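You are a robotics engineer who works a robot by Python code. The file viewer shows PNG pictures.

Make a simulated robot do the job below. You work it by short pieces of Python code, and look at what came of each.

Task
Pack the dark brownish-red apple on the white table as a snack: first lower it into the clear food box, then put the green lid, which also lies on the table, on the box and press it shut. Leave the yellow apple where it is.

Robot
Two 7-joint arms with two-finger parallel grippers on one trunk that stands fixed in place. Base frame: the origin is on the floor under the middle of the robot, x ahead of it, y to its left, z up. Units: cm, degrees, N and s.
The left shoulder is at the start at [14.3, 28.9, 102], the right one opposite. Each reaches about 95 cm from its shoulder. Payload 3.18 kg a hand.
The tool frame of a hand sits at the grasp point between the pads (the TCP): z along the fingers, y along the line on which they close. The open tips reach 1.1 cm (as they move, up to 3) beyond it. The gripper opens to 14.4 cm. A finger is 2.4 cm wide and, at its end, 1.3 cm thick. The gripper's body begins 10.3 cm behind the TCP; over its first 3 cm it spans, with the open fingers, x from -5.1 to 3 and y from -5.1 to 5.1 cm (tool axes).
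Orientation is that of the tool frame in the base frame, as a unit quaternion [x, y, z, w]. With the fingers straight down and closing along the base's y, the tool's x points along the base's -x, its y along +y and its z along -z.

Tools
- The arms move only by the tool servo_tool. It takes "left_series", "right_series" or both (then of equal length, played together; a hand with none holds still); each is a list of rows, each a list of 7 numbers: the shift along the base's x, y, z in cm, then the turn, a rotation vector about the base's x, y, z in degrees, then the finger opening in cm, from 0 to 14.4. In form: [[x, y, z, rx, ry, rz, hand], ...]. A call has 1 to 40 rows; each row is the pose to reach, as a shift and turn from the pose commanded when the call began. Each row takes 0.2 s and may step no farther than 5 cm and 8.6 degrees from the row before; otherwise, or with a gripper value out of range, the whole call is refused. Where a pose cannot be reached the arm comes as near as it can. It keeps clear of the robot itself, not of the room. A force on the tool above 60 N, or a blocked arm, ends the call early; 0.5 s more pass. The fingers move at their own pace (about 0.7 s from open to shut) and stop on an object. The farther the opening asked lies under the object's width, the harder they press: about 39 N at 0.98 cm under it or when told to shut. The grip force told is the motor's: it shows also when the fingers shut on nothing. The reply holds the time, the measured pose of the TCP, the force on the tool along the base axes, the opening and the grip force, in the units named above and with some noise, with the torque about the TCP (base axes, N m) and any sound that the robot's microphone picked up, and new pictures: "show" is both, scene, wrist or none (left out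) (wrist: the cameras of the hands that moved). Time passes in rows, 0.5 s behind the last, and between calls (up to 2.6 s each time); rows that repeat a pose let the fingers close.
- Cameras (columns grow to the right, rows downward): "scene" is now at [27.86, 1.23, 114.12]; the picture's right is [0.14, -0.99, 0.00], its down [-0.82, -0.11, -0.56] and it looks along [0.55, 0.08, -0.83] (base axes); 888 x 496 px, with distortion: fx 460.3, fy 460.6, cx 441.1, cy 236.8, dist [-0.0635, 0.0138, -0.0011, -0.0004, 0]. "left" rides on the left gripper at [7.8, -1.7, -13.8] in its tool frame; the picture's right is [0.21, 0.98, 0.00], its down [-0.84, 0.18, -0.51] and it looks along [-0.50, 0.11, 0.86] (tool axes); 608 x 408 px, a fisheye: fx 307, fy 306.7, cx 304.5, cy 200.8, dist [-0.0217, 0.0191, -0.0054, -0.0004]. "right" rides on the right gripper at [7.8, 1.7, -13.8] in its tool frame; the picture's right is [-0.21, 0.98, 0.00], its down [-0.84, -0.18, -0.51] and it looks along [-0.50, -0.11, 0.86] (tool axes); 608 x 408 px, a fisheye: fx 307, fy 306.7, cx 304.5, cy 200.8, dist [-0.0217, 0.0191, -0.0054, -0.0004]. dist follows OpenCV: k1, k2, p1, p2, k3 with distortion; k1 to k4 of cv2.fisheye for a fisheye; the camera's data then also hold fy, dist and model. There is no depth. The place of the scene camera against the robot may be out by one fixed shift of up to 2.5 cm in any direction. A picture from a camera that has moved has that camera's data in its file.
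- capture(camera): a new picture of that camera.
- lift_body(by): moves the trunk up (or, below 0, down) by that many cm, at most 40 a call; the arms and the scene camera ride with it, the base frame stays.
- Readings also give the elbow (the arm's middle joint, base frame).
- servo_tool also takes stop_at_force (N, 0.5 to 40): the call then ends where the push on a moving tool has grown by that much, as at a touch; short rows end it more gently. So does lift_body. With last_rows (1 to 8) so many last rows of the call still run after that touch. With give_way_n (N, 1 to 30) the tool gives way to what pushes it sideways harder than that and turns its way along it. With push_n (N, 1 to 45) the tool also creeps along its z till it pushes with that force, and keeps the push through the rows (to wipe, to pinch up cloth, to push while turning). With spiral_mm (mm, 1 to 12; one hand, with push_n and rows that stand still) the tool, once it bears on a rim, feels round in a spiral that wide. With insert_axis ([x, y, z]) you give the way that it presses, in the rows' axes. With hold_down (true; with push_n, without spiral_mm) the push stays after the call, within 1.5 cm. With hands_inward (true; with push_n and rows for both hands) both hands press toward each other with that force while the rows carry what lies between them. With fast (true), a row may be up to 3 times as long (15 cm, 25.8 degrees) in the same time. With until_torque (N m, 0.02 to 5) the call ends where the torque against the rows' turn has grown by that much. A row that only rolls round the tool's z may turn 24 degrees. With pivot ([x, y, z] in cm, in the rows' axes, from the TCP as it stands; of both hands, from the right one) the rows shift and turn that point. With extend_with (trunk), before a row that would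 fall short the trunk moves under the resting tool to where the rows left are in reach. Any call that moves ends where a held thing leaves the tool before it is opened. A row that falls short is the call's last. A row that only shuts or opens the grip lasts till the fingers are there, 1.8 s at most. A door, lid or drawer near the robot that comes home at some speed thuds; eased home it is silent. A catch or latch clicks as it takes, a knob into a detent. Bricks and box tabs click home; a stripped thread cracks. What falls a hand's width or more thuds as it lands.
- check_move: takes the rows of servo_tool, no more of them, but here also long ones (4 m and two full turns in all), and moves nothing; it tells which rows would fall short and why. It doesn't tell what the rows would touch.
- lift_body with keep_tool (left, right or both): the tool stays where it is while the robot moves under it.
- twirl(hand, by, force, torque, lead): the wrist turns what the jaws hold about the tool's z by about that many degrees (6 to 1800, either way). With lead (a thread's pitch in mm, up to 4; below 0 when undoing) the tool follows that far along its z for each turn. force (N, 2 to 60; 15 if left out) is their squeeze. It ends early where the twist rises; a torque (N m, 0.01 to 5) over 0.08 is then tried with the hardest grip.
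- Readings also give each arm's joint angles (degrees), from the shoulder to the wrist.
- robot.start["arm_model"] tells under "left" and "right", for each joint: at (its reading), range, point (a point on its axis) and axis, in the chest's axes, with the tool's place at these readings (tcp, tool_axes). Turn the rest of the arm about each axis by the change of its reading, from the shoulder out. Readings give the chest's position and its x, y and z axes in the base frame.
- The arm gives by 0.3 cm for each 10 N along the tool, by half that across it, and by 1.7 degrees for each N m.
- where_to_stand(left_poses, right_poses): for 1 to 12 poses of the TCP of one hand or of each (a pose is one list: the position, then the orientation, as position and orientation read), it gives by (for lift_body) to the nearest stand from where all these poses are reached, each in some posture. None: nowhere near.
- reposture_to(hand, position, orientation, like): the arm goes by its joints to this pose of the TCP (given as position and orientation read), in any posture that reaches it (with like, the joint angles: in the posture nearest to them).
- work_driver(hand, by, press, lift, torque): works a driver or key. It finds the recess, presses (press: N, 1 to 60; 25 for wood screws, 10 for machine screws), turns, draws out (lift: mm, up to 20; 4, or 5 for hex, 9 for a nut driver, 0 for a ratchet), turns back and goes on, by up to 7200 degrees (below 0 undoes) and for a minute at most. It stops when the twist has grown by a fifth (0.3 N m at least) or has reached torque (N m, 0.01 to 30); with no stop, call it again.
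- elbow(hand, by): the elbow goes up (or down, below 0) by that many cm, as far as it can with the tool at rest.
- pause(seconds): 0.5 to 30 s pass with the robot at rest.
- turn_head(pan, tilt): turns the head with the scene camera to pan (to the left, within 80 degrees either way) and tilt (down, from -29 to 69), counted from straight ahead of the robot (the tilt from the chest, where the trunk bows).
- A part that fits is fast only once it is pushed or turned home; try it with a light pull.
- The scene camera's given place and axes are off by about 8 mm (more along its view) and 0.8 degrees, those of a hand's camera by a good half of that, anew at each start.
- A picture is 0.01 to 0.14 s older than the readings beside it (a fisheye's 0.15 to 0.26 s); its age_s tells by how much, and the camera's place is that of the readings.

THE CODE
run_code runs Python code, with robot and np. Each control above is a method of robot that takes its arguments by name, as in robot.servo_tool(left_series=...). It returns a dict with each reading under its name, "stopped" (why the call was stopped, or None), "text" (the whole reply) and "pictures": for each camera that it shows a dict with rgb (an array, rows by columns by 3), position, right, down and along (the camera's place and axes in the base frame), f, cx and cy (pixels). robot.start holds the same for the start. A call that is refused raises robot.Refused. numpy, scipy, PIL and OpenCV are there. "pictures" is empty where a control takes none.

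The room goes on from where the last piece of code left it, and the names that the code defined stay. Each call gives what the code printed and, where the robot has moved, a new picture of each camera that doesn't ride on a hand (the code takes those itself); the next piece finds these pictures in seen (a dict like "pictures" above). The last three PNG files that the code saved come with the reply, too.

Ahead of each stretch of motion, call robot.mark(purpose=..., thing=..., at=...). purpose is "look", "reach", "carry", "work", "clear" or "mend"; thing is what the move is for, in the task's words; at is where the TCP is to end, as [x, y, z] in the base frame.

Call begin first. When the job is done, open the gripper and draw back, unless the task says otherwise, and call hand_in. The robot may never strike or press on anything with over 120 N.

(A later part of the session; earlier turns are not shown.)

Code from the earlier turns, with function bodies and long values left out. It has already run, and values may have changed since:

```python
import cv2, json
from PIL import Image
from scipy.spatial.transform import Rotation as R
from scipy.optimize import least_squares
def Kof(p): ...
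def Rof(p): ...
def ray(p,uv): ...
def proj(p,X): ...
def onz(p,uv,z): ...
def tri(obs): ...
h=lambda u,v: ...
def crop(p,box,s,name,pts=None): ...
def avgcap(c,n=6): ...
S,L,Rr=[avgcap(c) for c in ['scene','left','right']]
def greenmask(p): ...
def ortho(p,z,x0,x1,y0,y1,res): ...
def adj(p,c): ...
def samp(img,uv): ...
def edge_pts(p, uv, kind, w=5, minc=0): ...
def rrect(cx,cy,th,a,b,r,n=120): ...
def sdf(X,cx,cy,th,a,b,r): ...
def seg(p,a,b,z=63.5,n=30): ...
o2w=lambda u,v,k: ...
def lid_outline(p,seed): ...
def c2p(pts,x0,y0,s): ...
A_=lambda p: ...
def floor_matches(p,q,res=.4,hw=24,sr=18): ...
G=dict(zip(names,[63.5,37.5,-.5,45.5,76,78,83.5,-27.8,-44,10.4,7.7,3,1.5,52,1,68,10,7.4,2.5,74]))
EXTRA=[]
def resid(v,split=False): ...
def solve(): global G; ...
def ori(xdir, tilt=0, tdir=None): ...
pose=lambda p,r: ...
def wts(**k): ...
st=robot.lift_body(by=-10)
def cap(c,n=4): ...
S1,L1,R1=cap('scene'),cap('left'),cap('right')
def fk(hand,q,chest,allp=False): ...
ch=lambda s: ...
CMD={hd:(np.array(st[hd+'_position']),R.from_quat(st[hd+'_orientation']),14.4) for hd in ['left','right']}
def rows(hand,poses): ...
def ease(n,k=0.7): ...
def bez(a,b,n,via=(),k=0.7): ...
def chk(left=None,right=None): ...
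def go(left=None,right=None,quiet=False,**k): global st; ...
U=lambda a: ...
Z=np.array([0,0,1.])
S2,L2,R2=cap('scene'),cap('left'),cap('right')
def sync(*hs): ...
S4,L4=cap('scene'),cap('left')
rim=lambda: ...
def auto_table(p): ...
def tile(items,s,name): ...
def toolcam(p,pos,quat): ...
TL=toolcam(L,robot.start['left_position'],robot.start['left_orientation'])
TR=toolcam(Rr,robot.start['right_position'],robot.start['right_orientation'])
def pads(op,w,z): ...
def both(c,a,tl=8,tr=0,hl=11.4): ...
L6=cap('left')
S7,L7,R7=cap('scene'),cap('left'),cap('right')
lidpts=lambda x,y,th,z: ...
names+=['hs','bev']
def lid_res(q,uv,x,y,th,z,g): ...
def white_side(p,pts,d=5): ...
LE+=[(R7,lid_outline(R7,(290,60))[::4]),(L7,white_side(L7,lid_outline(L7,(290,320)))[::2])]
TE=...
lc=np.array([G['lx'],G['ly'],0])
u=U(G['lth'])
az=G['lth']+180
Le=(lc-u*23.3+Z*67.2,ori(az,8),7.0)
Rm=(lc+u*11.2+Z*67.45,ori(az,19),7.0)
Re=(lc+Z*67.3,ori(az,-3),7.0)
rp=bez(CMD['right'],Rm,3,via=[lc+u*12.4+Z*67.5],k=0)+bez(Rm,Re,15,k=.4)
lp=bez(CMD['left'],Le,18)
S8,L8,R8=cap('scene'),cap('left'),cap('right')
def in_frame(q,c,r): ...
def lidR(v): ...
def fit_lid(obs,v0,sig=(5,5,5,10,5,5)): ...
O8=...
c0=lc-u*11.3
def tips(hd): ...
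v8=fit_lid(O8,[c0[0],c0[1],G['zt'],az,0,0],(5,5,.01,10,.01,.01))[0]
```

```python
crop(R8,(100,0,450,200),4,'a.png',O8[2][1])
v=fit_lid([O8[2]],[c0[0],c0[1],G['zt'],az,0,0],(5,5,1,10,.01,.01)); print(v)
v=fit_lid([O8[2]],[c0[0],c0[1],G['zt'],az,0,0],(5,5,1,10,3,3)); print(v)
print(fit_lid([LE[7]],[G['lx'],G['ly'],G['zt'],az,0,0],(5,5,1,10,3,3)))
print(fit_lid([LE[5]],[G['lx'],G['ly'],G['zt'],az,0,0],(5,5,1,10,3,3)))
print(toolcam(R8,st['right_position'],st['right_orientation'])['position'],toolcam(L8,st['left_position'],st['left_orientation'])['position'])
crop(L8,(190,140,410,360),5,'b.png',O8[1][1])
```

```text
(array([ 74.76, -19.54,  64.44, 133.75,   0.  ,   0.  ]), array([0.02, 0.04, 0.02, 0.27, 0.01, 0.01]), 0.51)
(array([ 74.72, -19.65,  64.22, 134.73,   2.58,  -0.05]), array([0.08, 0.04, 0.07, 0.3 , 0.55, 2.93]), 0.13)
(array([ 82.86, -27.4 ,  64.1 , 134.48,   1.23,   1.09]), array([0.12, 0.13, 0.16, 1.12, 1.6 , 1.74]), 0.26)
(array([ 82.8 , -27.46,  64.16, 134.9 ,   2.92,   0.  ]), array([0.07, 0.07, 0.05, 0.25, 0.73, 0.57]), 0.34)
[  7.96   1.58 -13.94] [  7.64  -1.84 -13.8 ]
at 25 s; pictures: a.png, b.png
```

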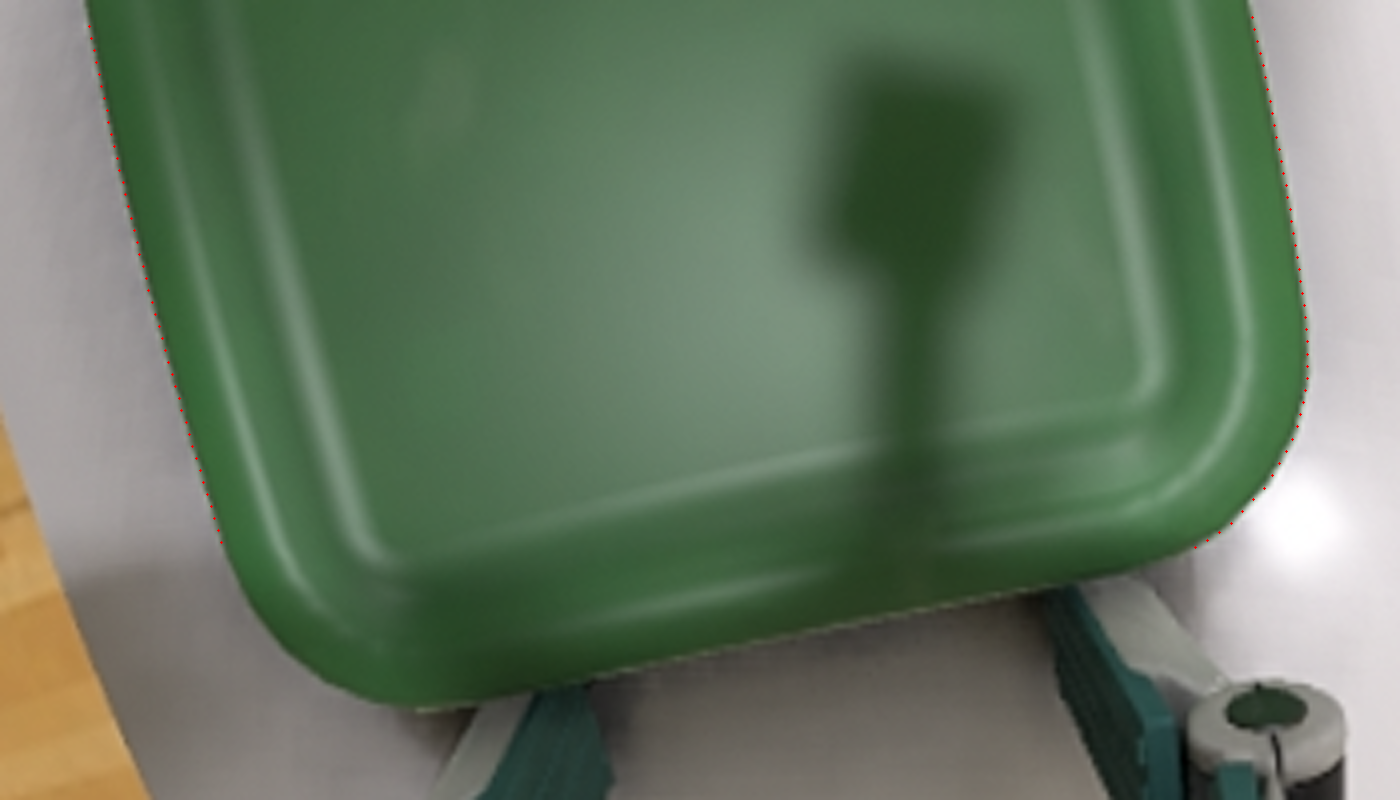

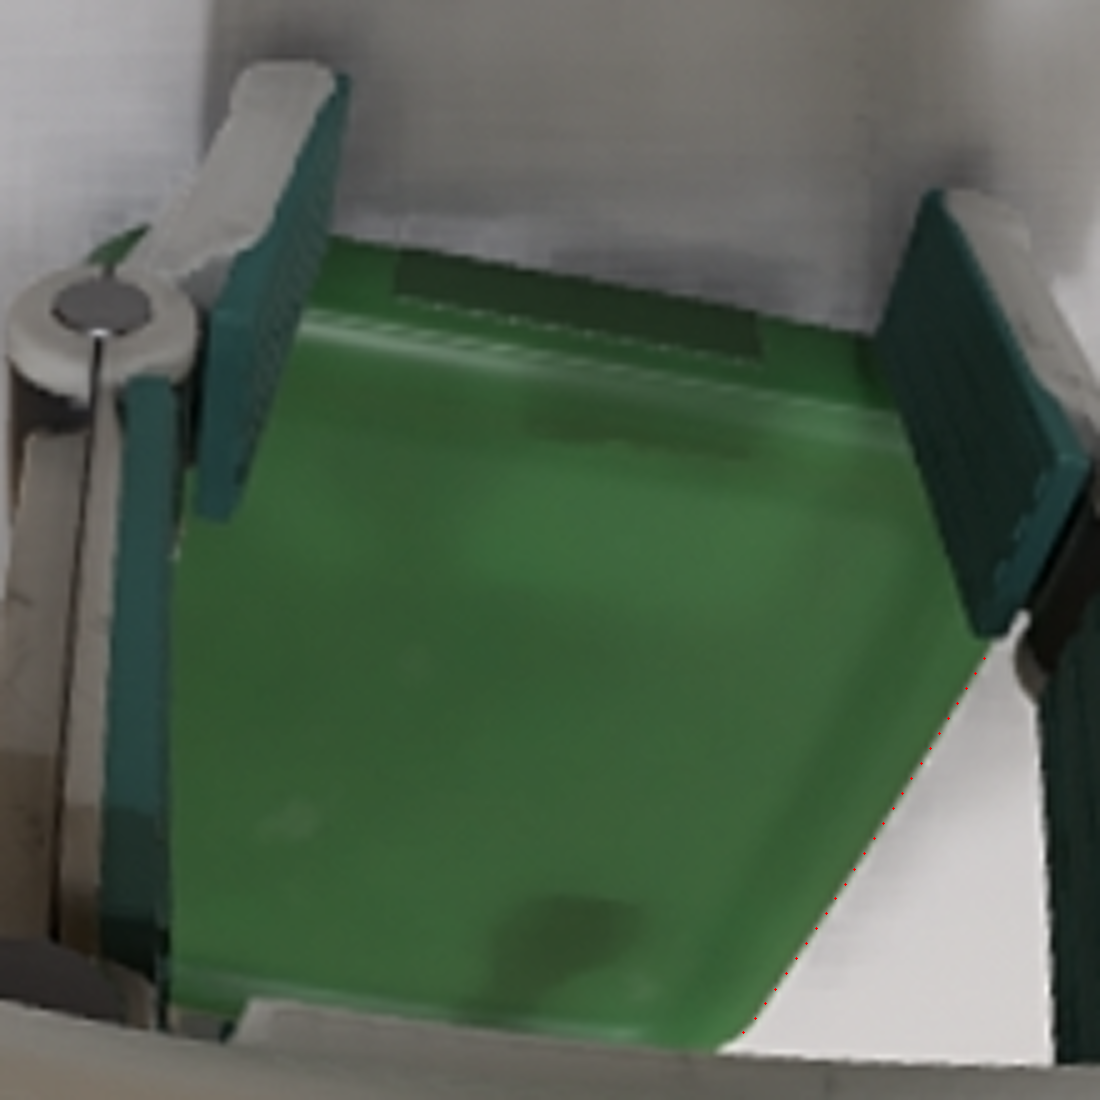

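```python
X=onz(A_(R8),O8[2][1],66.3); Y=lidR(v8).inv().apply(X-v8[:3]); print(Y[::4,:2].T)
X=onz(A_(R2),LE[5][1],66.3); Y=R.from_euler('z',-az,degrees=True).apply(X-[G['lx'],G['ly'],0]); print(Y[::2,:2].T)
X=onz(A_(R7),LE[7][1],66.3); Y=R.from_euler('z',-az,degrees=True).apply(X-[G['lx'],G['ly'],0]); print(Y[::2,:2].T)
for c in ['left','right']:
    for i in range(3):
        r=robot.capture(camera=c); p=r['pictures'][c]; print(list(r.keys()) if i==0 else '',p['position'],np.array(p['along'])*100)
```

```text
[[ 1.36  0.59 -0.17 -0.91 -1.65 -2.39 -3.12 -3.84 -4.57 -5.31 -6.05 -9.84 -9.44 -8.86 -8.22 -7.57 -6.91 -6.26 -5.61 -4.96 -4.31 -3.66 -3.  ]
 [ 7.46  7.48  7.52  7.54  7.56  7.59  7.62  7.65  7.68  7.7   7.72 -5.54 -6.27 -6.89 -7.26 -7.46 -7.51 -7.51 -7.51 -7.5  -7.49 -7.48 -7.48]]
[[  8.23   6.82   5.23   3.58   1.85   0.02  -1.93  -4.03  -6.34  -8.93 -10.32 -10.5  -10.52 -10.49 -10.53 -10.51 -10.34  -8.85  -6.6   -4.53  -2.62  -0.85
    0.82   2.39   3.9 ]
 [  6.92   7.25   7.3    7.33   7.38   7.42   7.47   7.54   7.58   7.21   5.7    3.82   1.94   0.09  -1.75  -3.59  -5.46  -7.2   -7.52  -7.49  -7.46  -7.46
   -7.42  -7.42  -7.38]]
[[ -0.72  -2.08  -3.46  -4.91  -6.45  -8.13  -9.42  -9.98 -10.01 -10.02 -10.02 -10.    -9.99  -9.99  -9.99  -9.67  -8.53  -7.21  -5.95]
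 [  7.44   7.48   7.54   7.59   7.64   7.45   6.53   5.25   3.82   2.11   0.81  -0.45  -2.    -3.24  -4.67  -6.01  -7.11  -7.45  -7.46]]
['stopped', 'text', 'taken', 'pictures'] [58.58 -5.49 80.01] [ 50.73 -35.61 -78.48]
 [58.58 -5.49 80.01] [ 50.73 -35.61 -78.48]
 [58.58 -5.49 80.01] [ 50.73 -35.61 -78.48]
['stopped', 'text', 'taken', 'pictures'] [ 78.85 -21.36  81.68] [ 24.39 -39.62 -88.52]
 [ 78.85 -21.36  81.68] [ 24.39 -39.62 -88.52]
 [ 78.85 -21.36  81.68] [ 24.39 -39.62 -88.52]
at 25 s; pictures: none, as the robot has not moved
```

```python
def fit_shape(obs,v0,free_tilt=True):
    def f(v,split=False):
        g=dict(G); g.update(la=v[6],lb=v[7],lr=v[8],hs=v[9],lh=v[10],bev=v[11])
        o=[lid_res(in_frame(A_(p),v[:3],lidR(v)),uv,0,0,0,0,g) for p,uv in obs]+[[(v[11]-.4)/.3,(v[10]-v[9]-.4)/.3]]+([] if free_tilt else [v[4:6]*100])
        return o if split else np.concatenate(o)
    s=least_squares(f,np.r_[v0,[G[k] for k in ['la','lb','lr','hs','lh','bev']]],loss='soft_l1')
    print(s.x,'\n',np.sqrt(np.diag(np.linalg.pinv(s.jac.T@s.jac))),[round(float(np.sqrt(np.mean(np.square(r)))),2) for r in f(s.x,True)],s.cost); return s.x
v0=[G['lx'],G['ly'],G['zt'],az,0,0]
fit_shape(LE,v0,False); vs=fit_shape(LE,v0,True)
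crop(S8,(660,100,820,260),7,'a.png'); crop(S2,(640,40,850,205),6,'b.png'); crop(L6,(135,205,260,315),9,'c.png')
```

```text
[ 82.86 -27.54  64.12 135.19   0.     0.     9.96   7.41   2.89   2.18   2.7    0.27] 
 [0.03 0.02 0.05 0.13 0.01 0.01 0.04 0.02 0.07 0.09 0.06 0.04] [0.37, 0.32, 0.52, 0.42, 0.94, 1.7, 2.52, 0.8, 0.67, 0.42, 0.17] 101.32920035461751
[ 82.85 -27.53  64.6  134.93   2.88   0.28   9.94   7.49   3.02   1.47   1.75   0.15] 
 [0.03 0.02 0.07 0.11 0.31 0.15 0.03 0.02 0.06 0.11 0.12 0.04] [0.18, 0.18, 0.4, 0.27, 0.78, 1.46, 2.35, 0.39, 0.34, 0.67] 61.930294269675144
at 25 s; pictures: a.png, b.png, c.png
```

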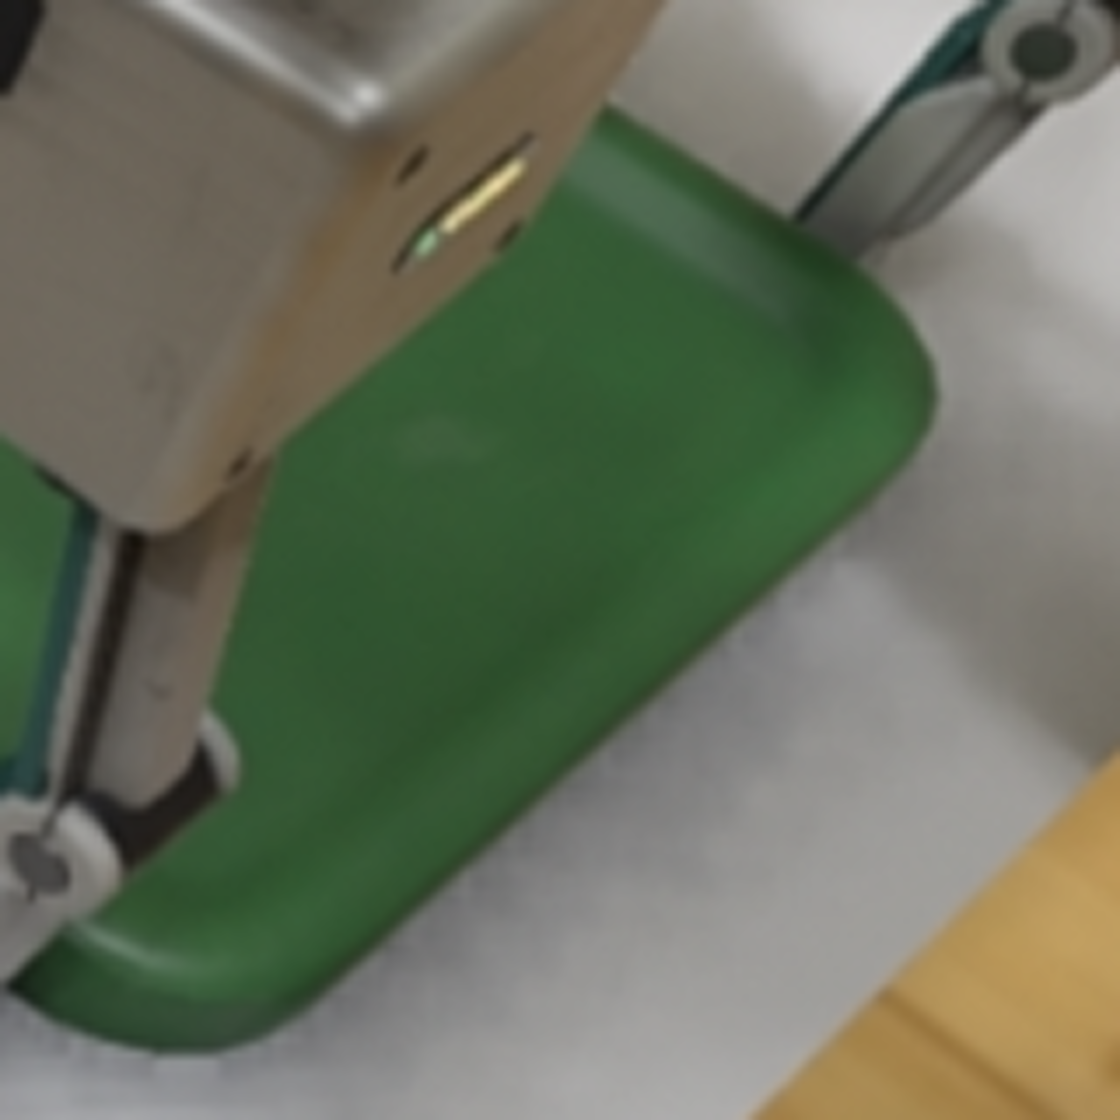

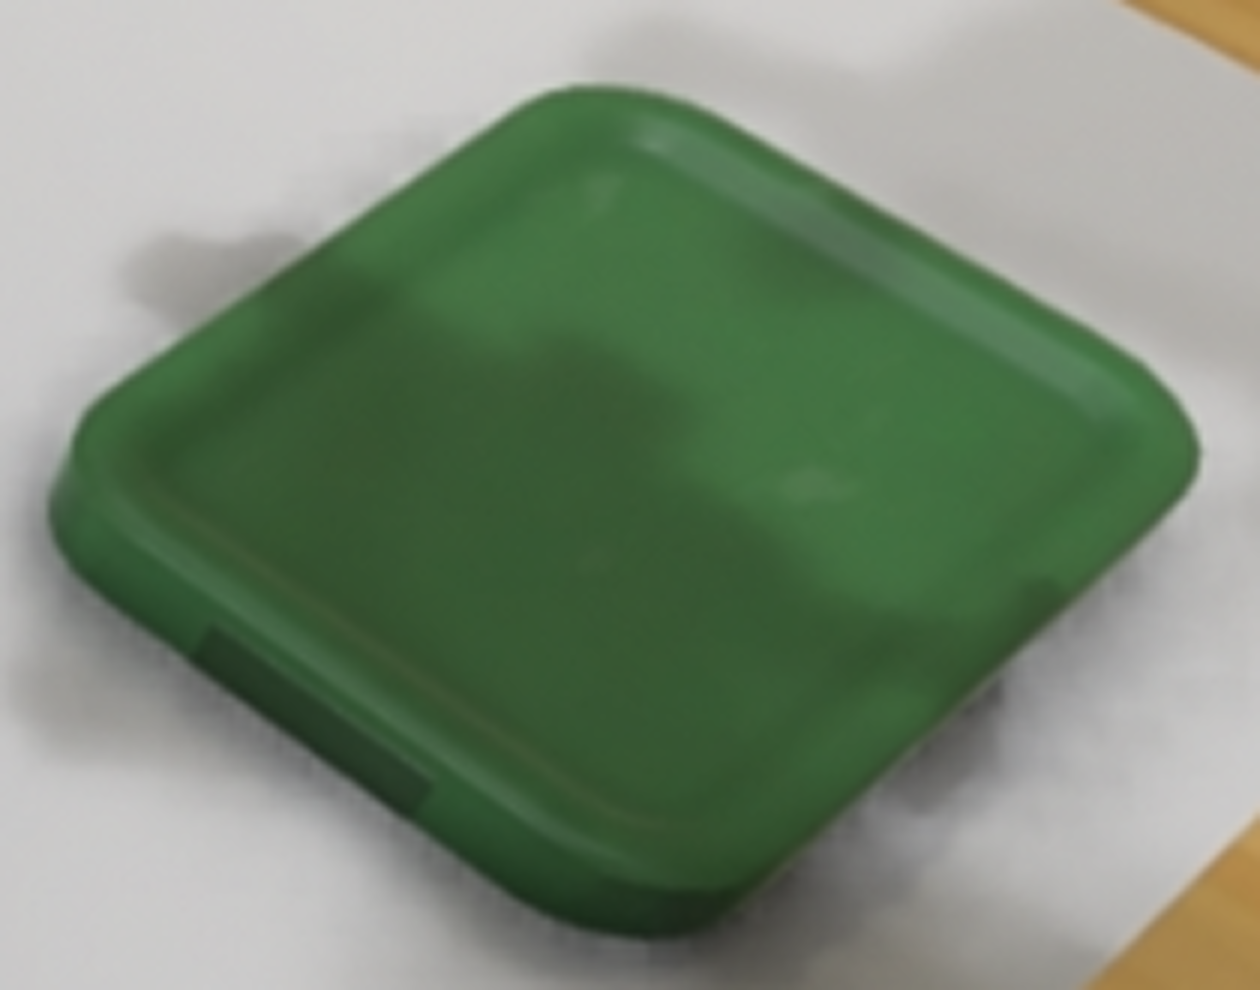

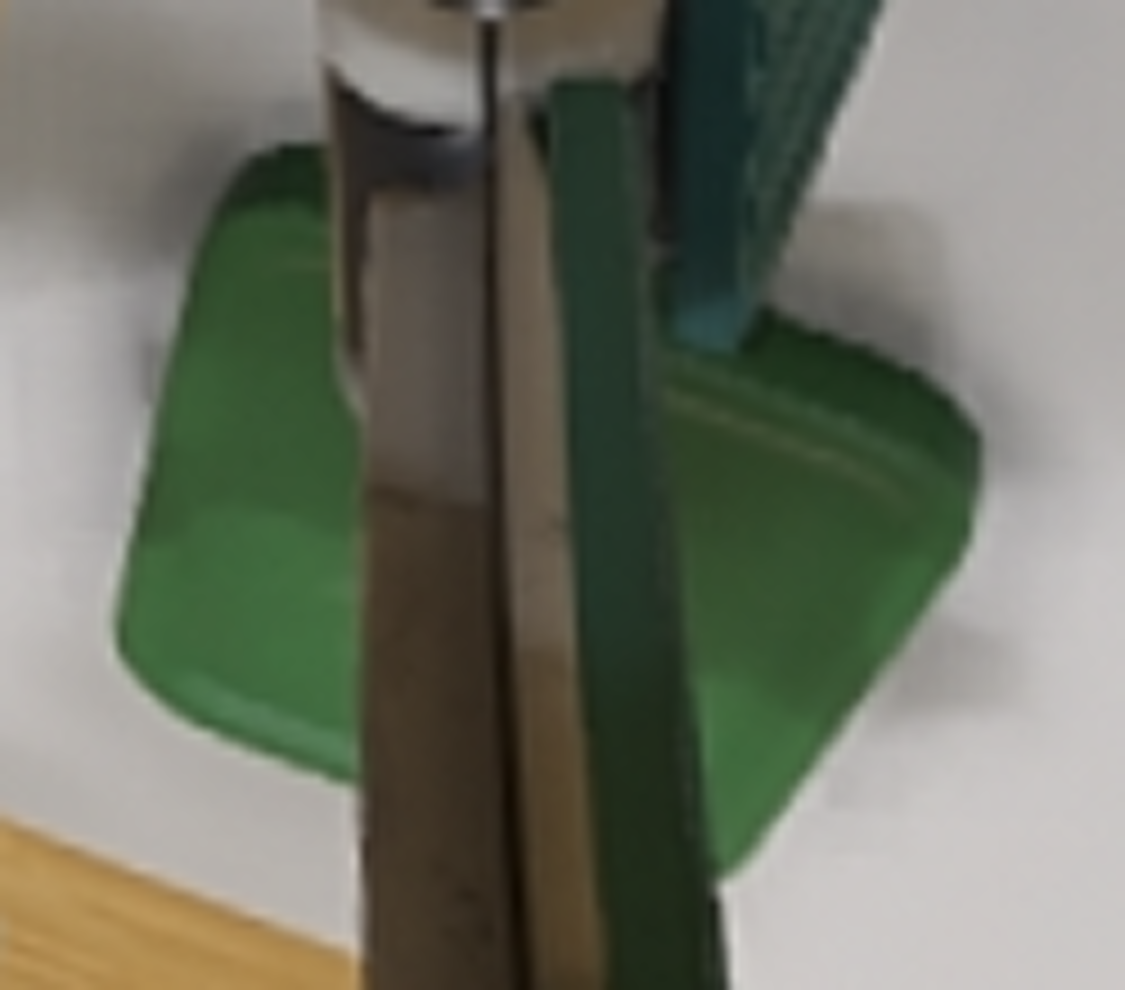

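```python
for p,uv in [(S,(967,563)),(S1,(967,567)),(L4,(692,190))]: print('square',ray(A_(p),[h(*uv)])*100)
for p,uv in [(Rr,(664,360)),(R2,(805,22)),(R8,(848,260)),(L,(513,342)),(L2,(545,160))]: print('sun',ray(A_(p),[h(*uv)])*100)
d=ray(A_(S1),[h(967,567)])[0]; q=A_(R8); pts=[]
for pit in [0,2.9]:
    n=lidR([0,0,0,az,pit,0]).apply(Z); l=d*[1,1,-1]; dd=l-2*(l@n)*n; pts.append(proj(q,q['position']+dd*10)[0])
print(pts)
def enh(p,box,s,name,lo,hi,chn=None,pts=()):
    x0,y0,x1,y1=box; a=p['f32'][y0:y1,x0:x1]
    if chn is not None: a=np.repeat(a[...,chn:chn+1],3,2)
    im=cv2.resize(np.clip((a-lo)/(hi-lo)*255,0,255).astype(np.uint8),None,fx=s,fy=s,interpolation=cv2.INTER_CUBIC)
    for q in pts: cv2.circle(im,(int(round((q[0]-x0+.5)*s-.5)),int(round((q[1]-y0+.5)*s-.5))),2,(255,0,0),-1)
    Image.fromarray(im).save(name)
enh(R8,(100,0,450,220),4,'a.png',40,130,0,pts)
enh(L,(0,95,90,215),9,'b.png',0,210)
enh(R7,(80,20,460,200),4,'c.png',20,220)
```

```text
square [[ 47.01  -2.27 -88.23]]
square [[ 46.61  -2.32 -88.45]]
square [[ 46.54  -2.79 -88.46]]
sun [[ 45.5   -0.75 -89.05]]
sun [[ 43.88  -0.04 -89.86]]
sun [[ 42.73   1.3  -90.4 ]]
sun [[ 44.41  -6.7  -89.35]]
sun [[ 43.6   -6.69 -89.74]]
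[array([427.58, 147.16]), array([433.26, 176.93])]
at 25 s; pictures: a.png, b.png, c.png
```

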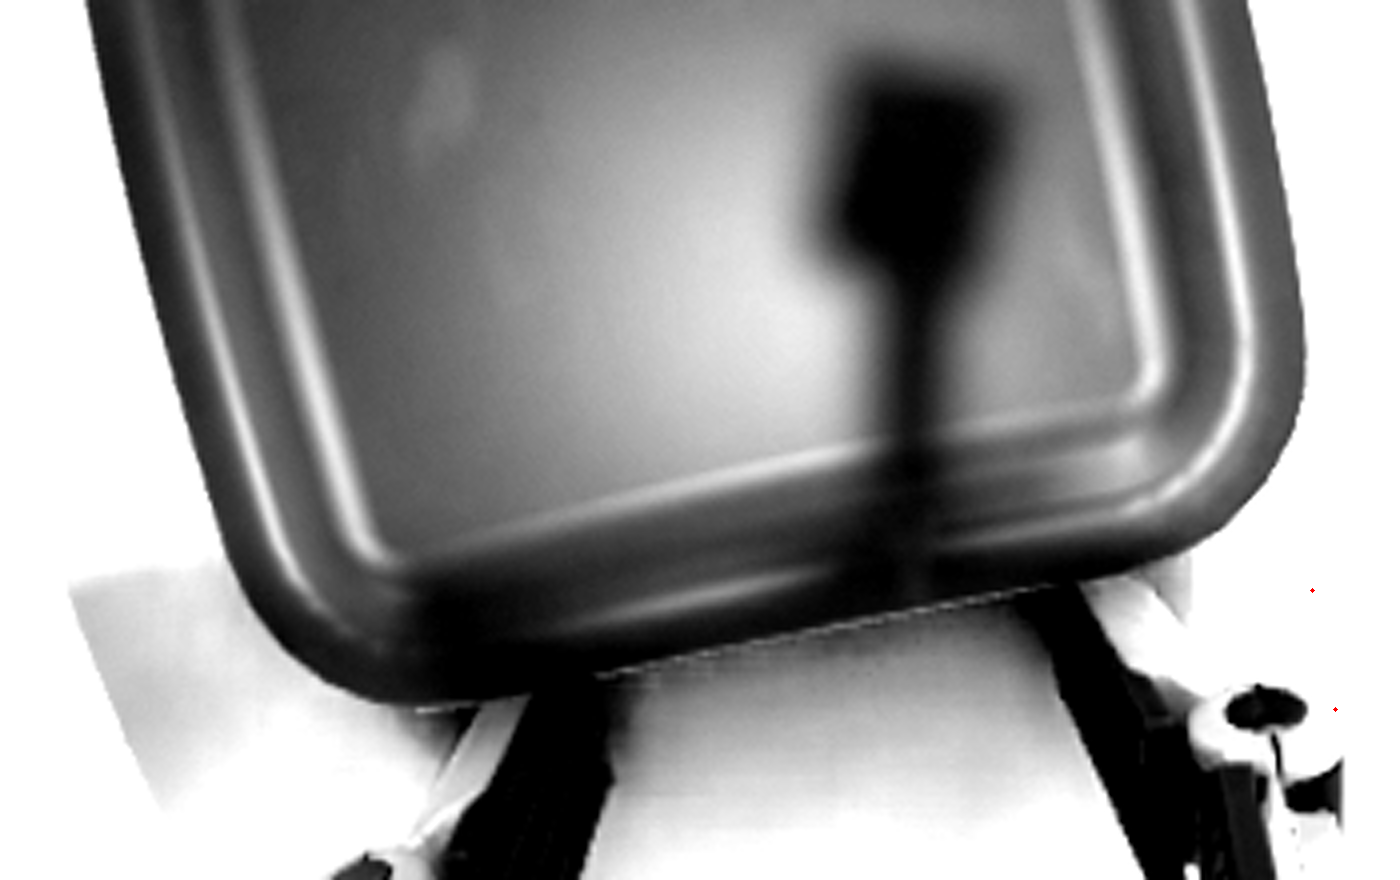

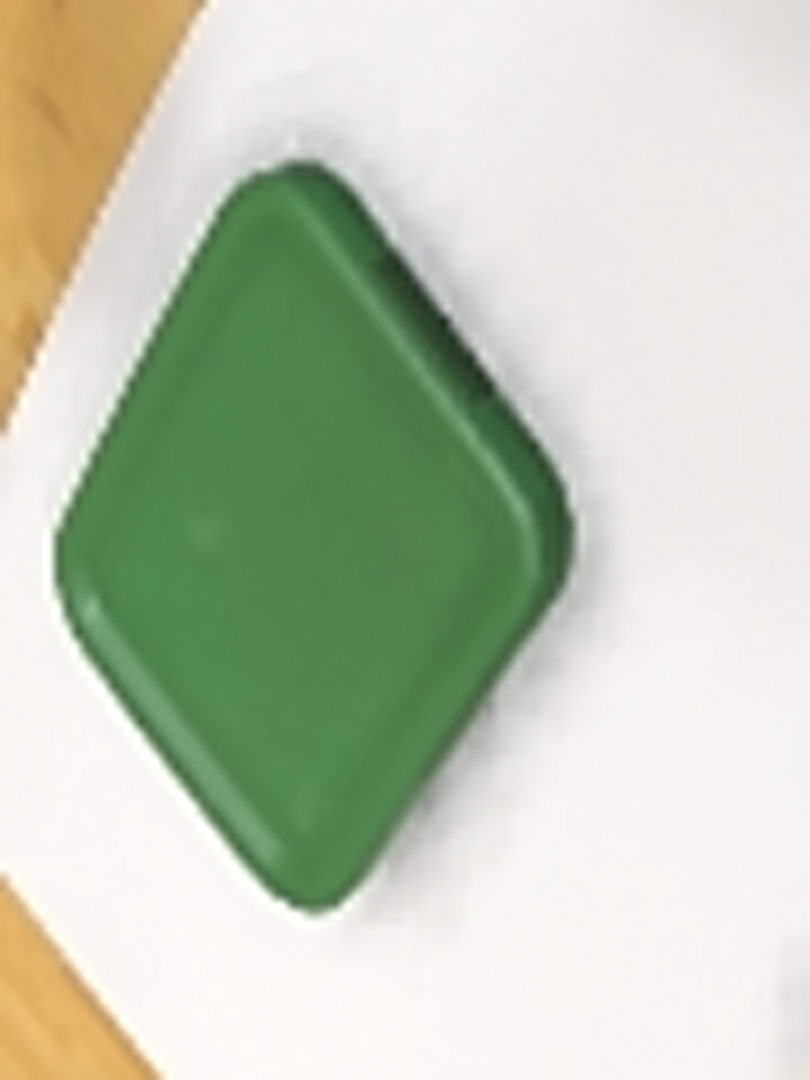

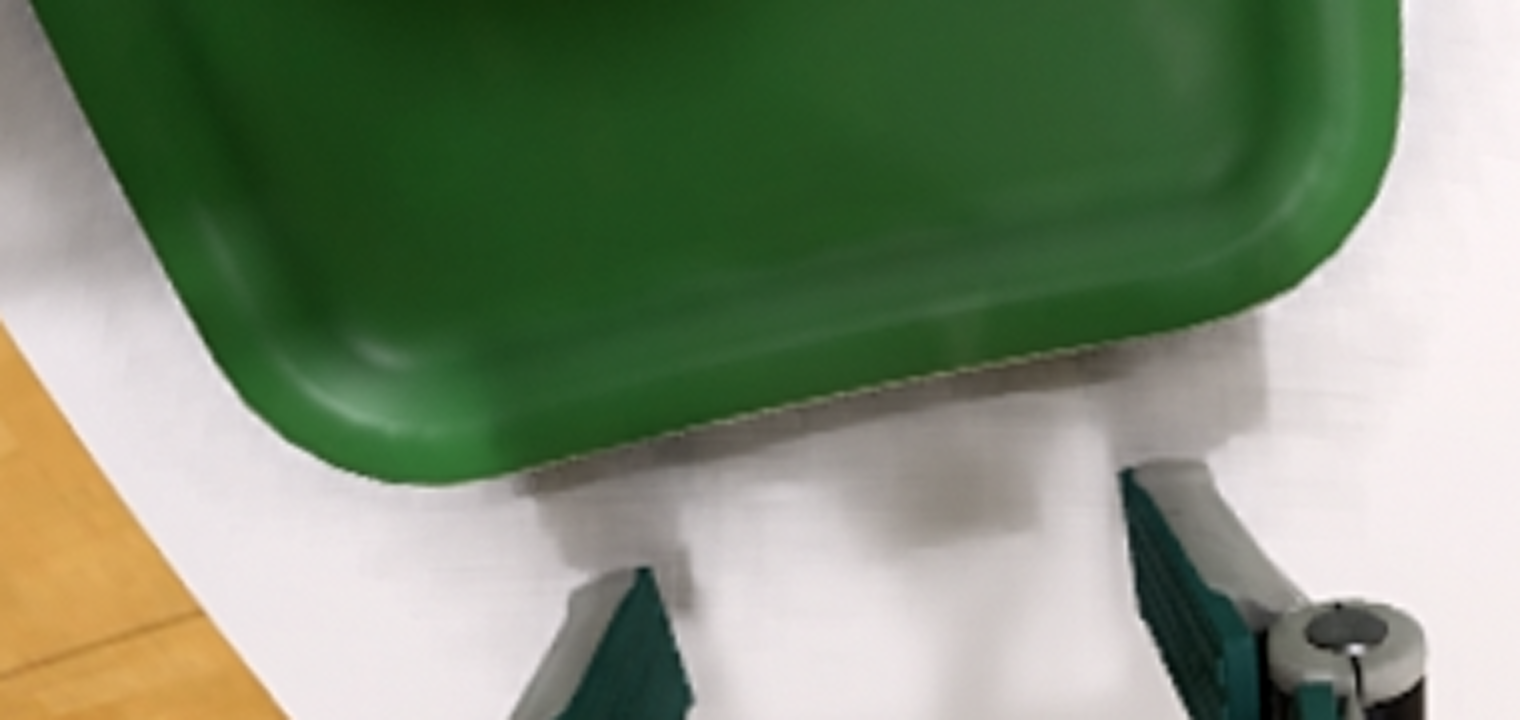

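```python
d=ray(A_(R8),[(328.4,43.4),(304.6,89.6)]); n=-d.sum(0); n/=np.linalg.norm(n); print('normal in lid axes (deg)',np.degrees(R.from_euler('z',-az,degrees=True).apply(n)[:2]))
tb=onz(A_(L8),c2p([(400,250),(757,313)],190,140,5),G['zt']); print('tab',lidR(v8).inv().apply(tb-v8[:3]))
G0=dict(G)
G.update(dict(zip(['la','lb','lr','hs','lh','bev'],vs[6:])))
sync('left','right')
mid=np.array([v8[0],v8[1],65.]); piv=[float(x) for x in mid-CMD['right'][0]]
l=[[0.15*u[0],0.15*u[1],-0.12,0,0,0,7.0]]+[[0.3*u[0],0.3*u[1],-0.22,0,0,0,7.0]]*6
r=[[0,0,0,0,0,0,7.0]]*7
robot.mark(purpose='reach',thing='green lid',at=[float(x) for x in CMD['right'][0]])
st=robot.servo_tool(left_series=[[float(x) for x in k] for k in l],right_series=r,push_n=15,hands_inward=True,pivot=piv); print(st['text'])
S9,L9,R9=cap('scene'),cap('left'),cap('right')
crop(L9,(0,0,608,408),2,'a.png');crop(R9,(0,0,608,408),2,'b.png')
```

```text
normal in lid axes (deg) [2.8  0.96]
tab [[ 9.71  2.23 -0.2 ]
 [ 9.75 -2.74 -0.2 ]]
clock: 26.9
left_position: [66.88, -11.52, 67.34]
left_orientation: [0.381, 0.922, -0.024, 0.056]
left_wrist_force: [-11.8, 10.7, 3.6]
left_mean force: [-12.26, 12.38, 4.66]
left_ft_torque: [0.16, 0.29, -0.1]
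left_opening: 6.95
left_finger_force: 0.1
left_joint angles: [132.3, -4.3, -80.1, 77.1, 114.5, -113.5, 72.0]
left_elbow: [55.88, 23.12, 87.79]
right_position: [82.84, -27.78, 67.34]
right_orientation: [0.384, 0.923, 0.005, -0.014]
right_wrist_force: [11.2, -11.1, 0.3]
right_mean force: [11.52, -12.18, 0.18]
right_ft_torque: [-0.3, -0.24, 0.13]
right_opening: 6.96
right_finger_force: 0.1
right_joint angles: [140.1, 29.1, -90.5, 62.0, -123.5, 111.0, -138.0]
right_elbow: [53.38, -43.71, 92.02]
left joints allow a turn about the tool's z of: [210.0, -110.0]
right joints allow a turn about the tool's z of: [320.0, -30.0]
trunk travel left (down, up): [-0.8, 36.2]
chest position: [18.87, -0.01, 92.86]
chest axes: [[0.6573, 0.0, -0.7536], [0.0, 1.0, 0.0], [0.7536, 0.0, 0.6573]]
head pan, tilt: [7.8, 56.2]
at 27 s; pictures: scene, a.png, b.png
```

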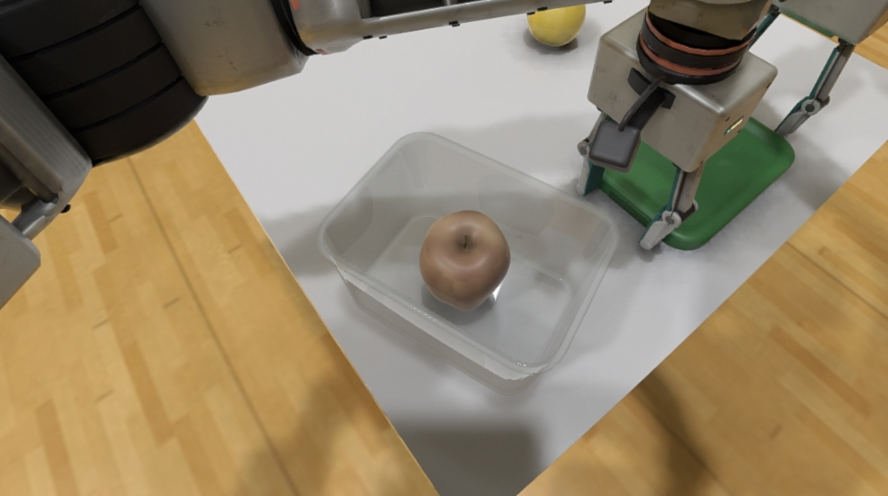

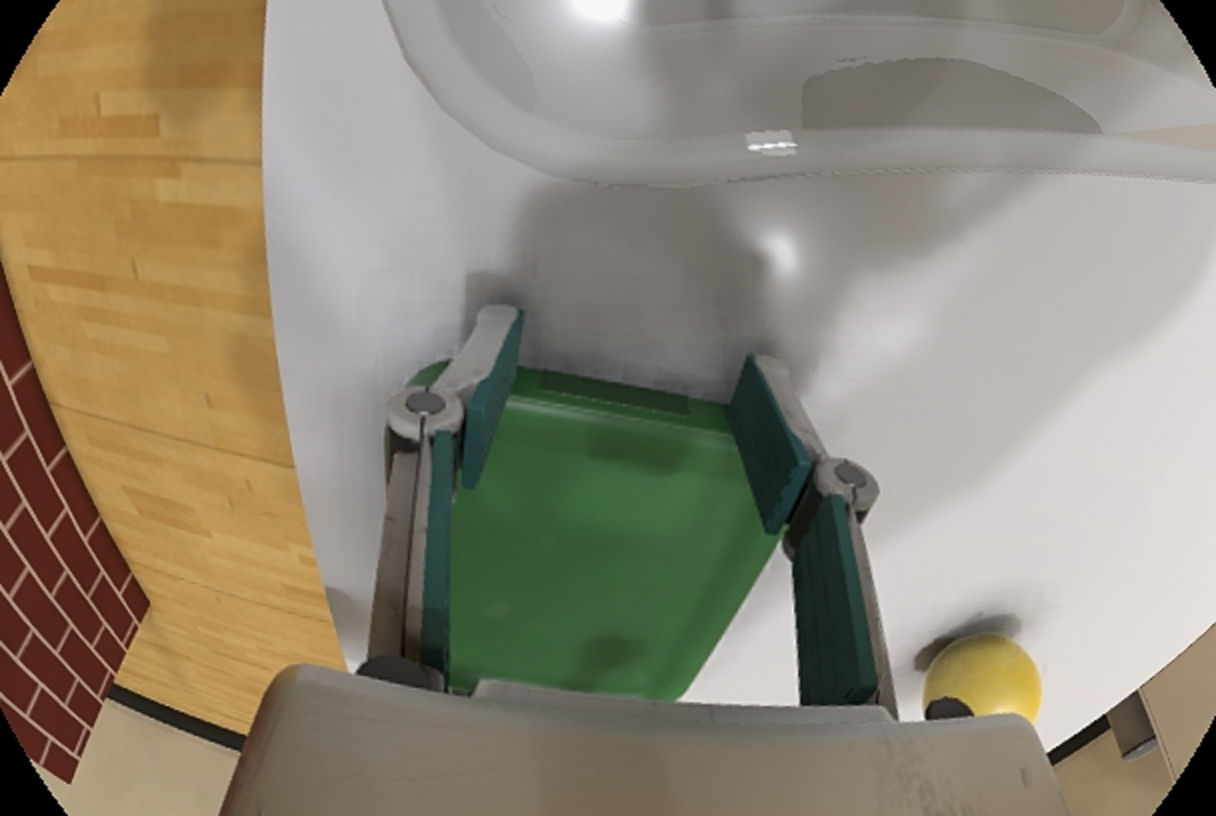

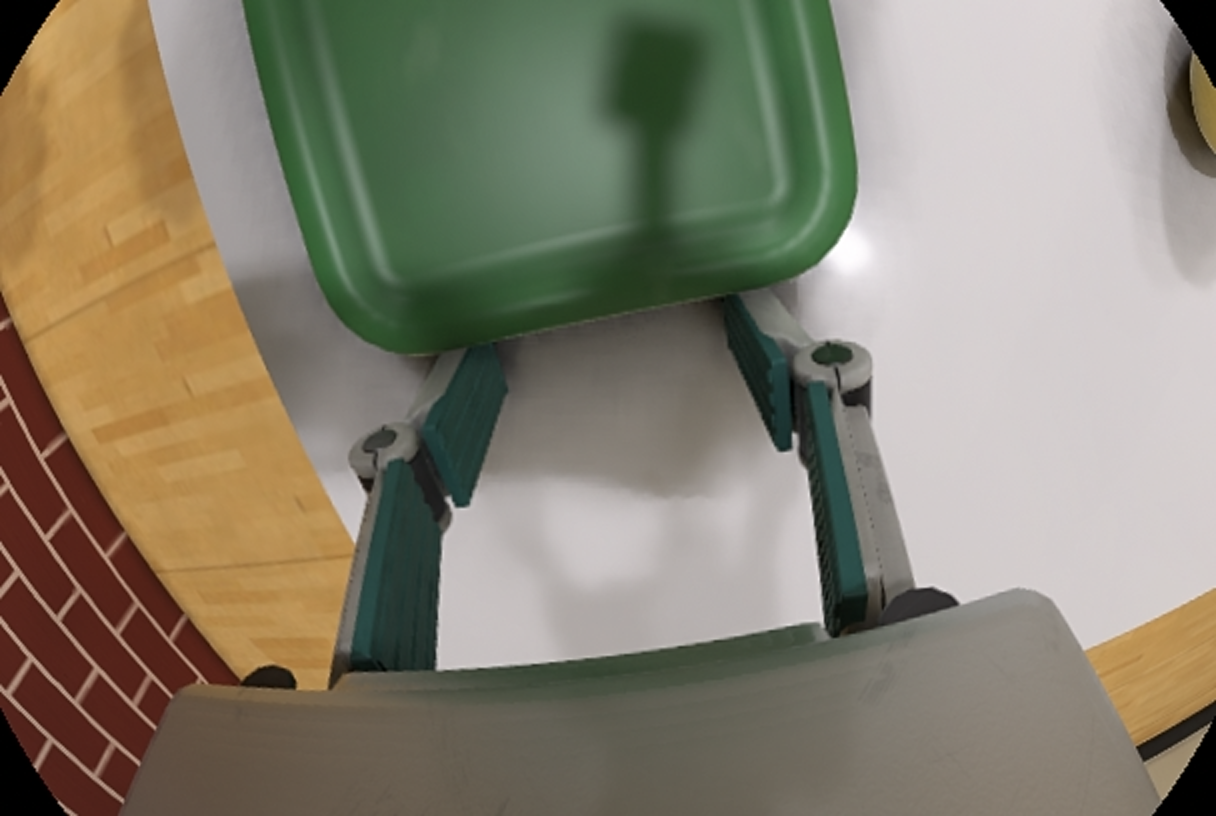

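```python
def carry(rws,mid,push=16,**k):
    global st
    rr=[[float(x) for x in list(r)+[7.0]] for r in rws]
    st=robot.servo_tool(left_series=rr,right_series=rr,push_n=push,hands_inward=True,pivot=[float(x) for x in np.array(mid)-st['right_position']],**k); print(st['text'])
Y=U(az+90)
rws=[np.r_[Z*4*t,Y*-2.8*t] for t in ease(8,.5)]
robot.mark(purpose='carry',thing='green lid',at=[51.7,-7.5,76.0])
carry(rws,mid)
S10,L10,R10=cap('scene'),cap('left'),cap('right')
crop(L10,(0,0,608,408),2,'a.png');crop(R10,(0,0,608,408),2,'b.png')
```

```text
clock: 29.0
left_position: [66.97, -11.48, 71.68]
left_orientation: [0.382, 0.923, -0.014, 0.032]
left_wrist_force: [-12.2, 12.9, 0.9]
left_ft_torque: [0.25, 0.35, -0.23]
left_opening: 6.95
left_finger_force: 0.1
left_joint angles: [138.0, -6.7, -79.7, 71.8, 123.9, -118.6, 72.9]
left_elbow: [55.96, 21.5, 91.64]
right_position: [82.84, -27.69, 70.83]
right_orientation: [0.384, 0.922, 0.014, -0.034]
right_wrist_force: [11.3, -11.5, -0.4]
right_ft_torque: [-0.26, -0.3, 0.11]
right_opening: 6.96
right_finger_force: 0.0
right_joint angles: [143.4, 28.1, -91.2, 58.3, -121.1, 115.2, -142.7]
right_elbow: [53.47, -43.32, 93.95]
left joints allow a turn about the tool's z of: [80.0, -110.0]
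right joints allow a turn about the tool's z of: [330.0, -30.0]
trunk travel left (down, up): [-0.8, 36.2]
chest position: [18.89, -0.0, 92.86]
chest axes: [[0.6572, 0.0, -0.7537], [0.0, 1.0, -0.0001], [0.7537, 0.0001, 0.6572]]
head pan, tilt: [7.8, 56.2]
at 29 s; pictures: scene, a.png, b.png
```

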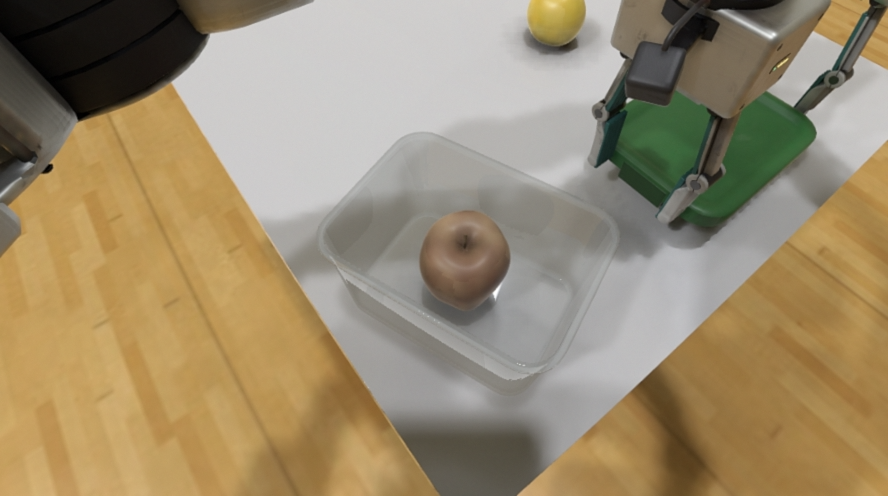

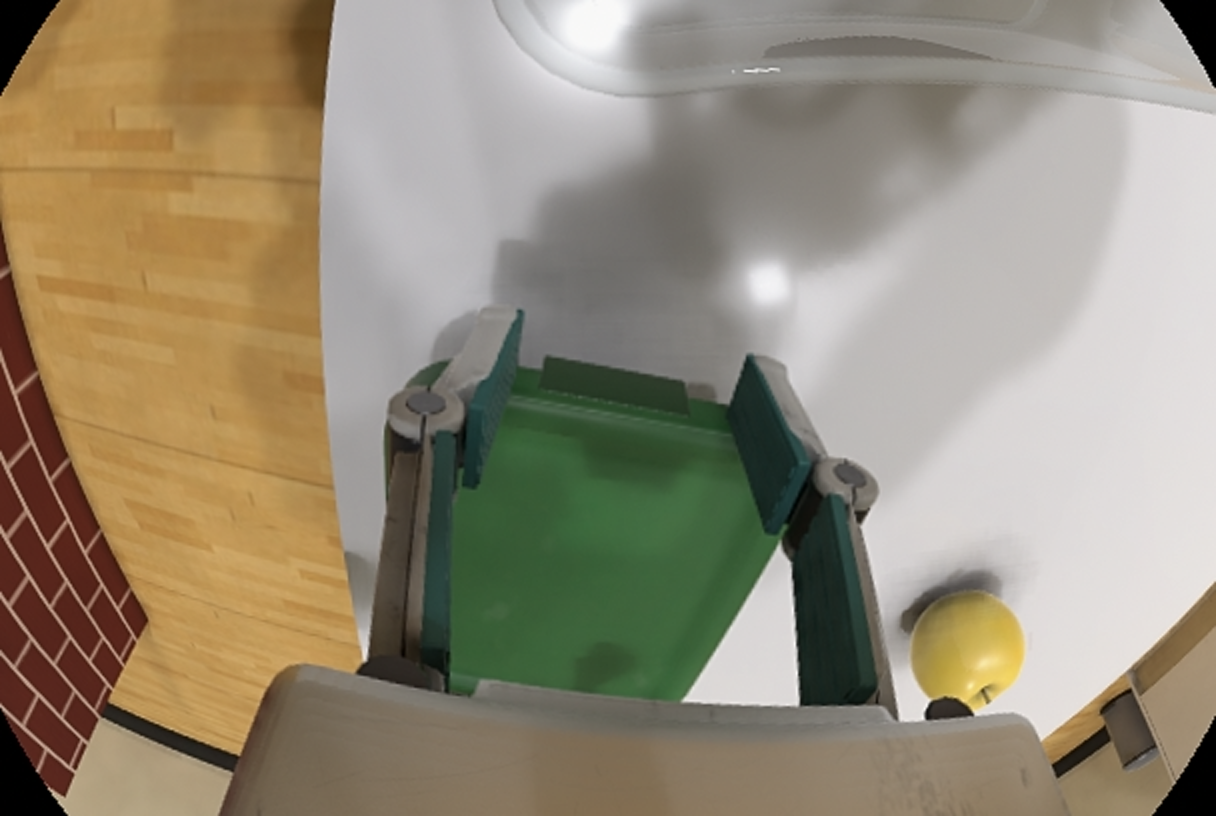

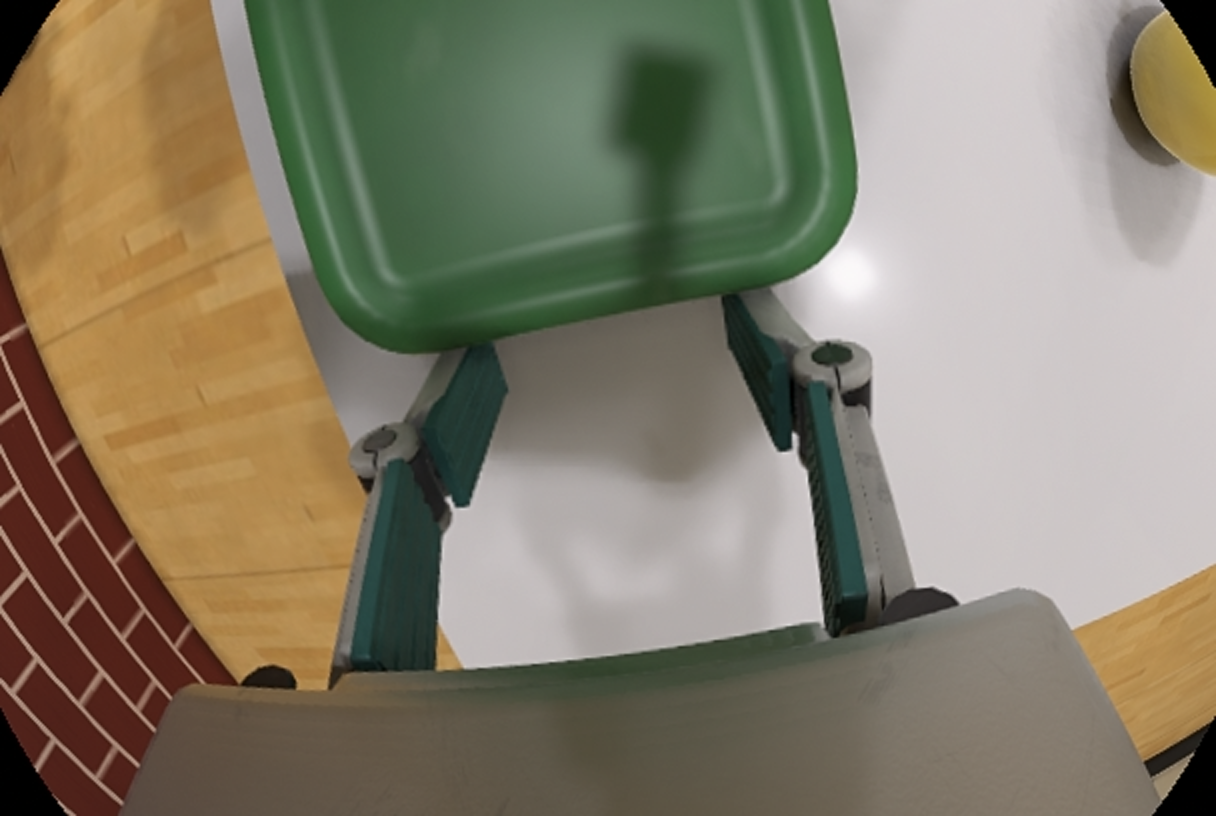

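```python
def lid_sil(p,v,n=240):
    # predicted silhouette points in the picture
    q=A_(p); pts=rrect(0,0,0,G['la'],G['lb'],G['lr'],n); ql=in_frame(q,v[:3],lidR(v))
    t=np.roll(pts,-1,0)-np.roll(pts,1,0); nrm=np.c_[t[:,1],-t[:,0]]
    front=((ql['position'][:2]-pts)*nrm).sum(1)>0
    X=np.c_[pts,np.where(front,0,G['hs']+.1)]
    return proj(ql,X),X,front
def lid_edges(p,v,w=4):
    uv,X,front=lid_sil(p,v)
    ql=in_frame(A_(p),v[:3],lidR(v))
    t=np.gradient(uv,axis=0); n=np.c_[t[:,1],-t[:,0]]; n/=np.linalg.norm(n,axis=1,keepdims=True)
    n*=np.sign(((uv-proj(ql,[0,0,1.]))*n).sum(1))[:,None]
    pts=edge_pts(p,uv,'lid',w,5)
    idx=np.linalg.norm(pts[:,None]-uv[None],axis=2).argmin(1)
    col=lambda k:np.stack([samp(p['f32'][...,c],pts+n[idx]*k) for c in range(3)],1)
    ci,co=col(-3),col(3)
    ok=(ci[:,1]>ci[:,0]+8)&(ci[:,1]>ci[:,2]+14)&(co[:,1]<co[:,0]+7)&(co.mean(1)>ci.mean(1)+30)&~(front[idx]&(abs(X[idx,1])<3.1))
    return pts[ok]
def measure_lid(pics,v,sig=(2,2,2,5,3,3),each=True):
    v=np.array(v,float)
    for w in (7,4):
        O=[(p,lid_edges(p,v,w)) for p in pics]; v,sd,rms=fit_lid(O,v,sig)
    print('all',v,sd,rms,[len(o[1]) for o in O])
    if each:
        for o in O: print(' ',o[0]['cam'],*fit_lid([o],v,(1,1,.05,3,.1,.1)))
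    return v,O
v10,O10=measure_lid([S10,L10,R10],[v8[0],v8[1],68.55,az,0,0])
def carry_path(v,goal,n,via,k=.6):
    a=(v[:3],lidR(v),7.);b=(np.array(goal[:3]),lidR(goal),7.)
    return bez(a,b,n,via,k)
def hands_for(v,path):
    out={}
    for hd in ['left','right']:
        p=np.array(st[hd+'_position']); r=R.from_quat(st[hd+'_orientation'])
        out[hd]=[((c+(rr*lidR(v).inv()).apply(p-v[:3])),rr*lidR(v).inv()*r,7.) for c,rr,_ in path]
    return out
goal=np.array([G['bx'],G['by'],G['bz']+2.6,G['bth'],0,0])
path=carry_path(v10,goal,40,[v10[:3]+[-1,1.5,12],(v10[:3]+goal[:3])/2*[1,1,0]+Z*80,goal[:3]+Z*2.5])
H=hands_for(v10,path); sync('left','right')
for (c,rr,_),(p,r,_) in list(zip(path,H['left']))[::2]:
    T=np.vstack([r.apply([[x,y,2.9] for x in(-1.2,1.2) for y in(-4.9,4.9)])+p, rr.apply(np.c_[rrect(0,0,0,G['la'],G['lb'],G['lr']),np.full(120,-1.2)])+c])
    print(c,round(sdf(T,G['bx'],G['by'],G['bth'],G['ba'],G['bb'],G['br']).min(),1),round(T[:,2].min()-G['bz'],1))
chk(H['left'],H['right'])
for o,nm in zip(O10,'abc'): crop(o[0],(560,60,860,260) if nm=='a' else (100,0,460,360),4 if nm=='a' else 3,nm+'.png',o[1])
```

```text
all [ 74.98 -19.78  68.47 134.52   0.75   0.7 ] [0.01 0.01 0.02 0.12 0.17 0.29] 0.82 [73, 58, 103]
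  scene [ 74.9  -19.59  68.45 134.98   0.7    0.65] [0.07 0.06 0.06 0.26 0.11 0.11] 0.59
  left [ 74.93 -19.73  68.49 134.74   0.75   0.68] [0.05 0.02 0.04 0.23 0.09 0.1 ] 0.23
  right [ 74.96 -19.81  68.49 134.77   0.75   0.69] [0.01 0.02 0.02 0.17 0.1  0.1 ] 0.25
[ 74.93 -19.7   69.  ] 7.4 -6.7
[ 74.75 -19.46  70.26] 6.9 -5.5
[ 74.43 -19.05  71.7 ] 6.1 -4.0
[ 73.93 -18.41  73.2 ] 5.0 -2.5
[ 73.2  -17.51  74.63] 3.7 -1.1
[ 72.23 -16.32  75.93] 2.3 0.2
[ 71.02 -14.86  77.03] 0.8 1.3
[ 69.59 -13.14  77.9 ] -0.8 2.2
[ 67.99 -11.22  78.53] -2.7 2.9
[66.28 -9.16 78.94] -4.5 3.3
[64.53 -7.06 79.15] -6.4 3.5
[62.83 -5.01 79.19] -7.1 3.6
[61.23 -3.09 79.09] -6.0 3.5
[59.82 -1.39 78.9 ] -4.9 3.3
[58.64  0.03 78.63] -3.8 3.0
[57.72  1.14 78.31] -2.7 2.7
[57.06  1.93 77.97] -1.6 2.4
[56.64  2.44 77.63] -0.7 2.1
[56.43  2.7  77.32] -0.2 1.8
[56.35  2.79 77.05] 0.2 1.5
every row is in reach
at 29 s; pictures: scene, a.png, b.png, c.png
```

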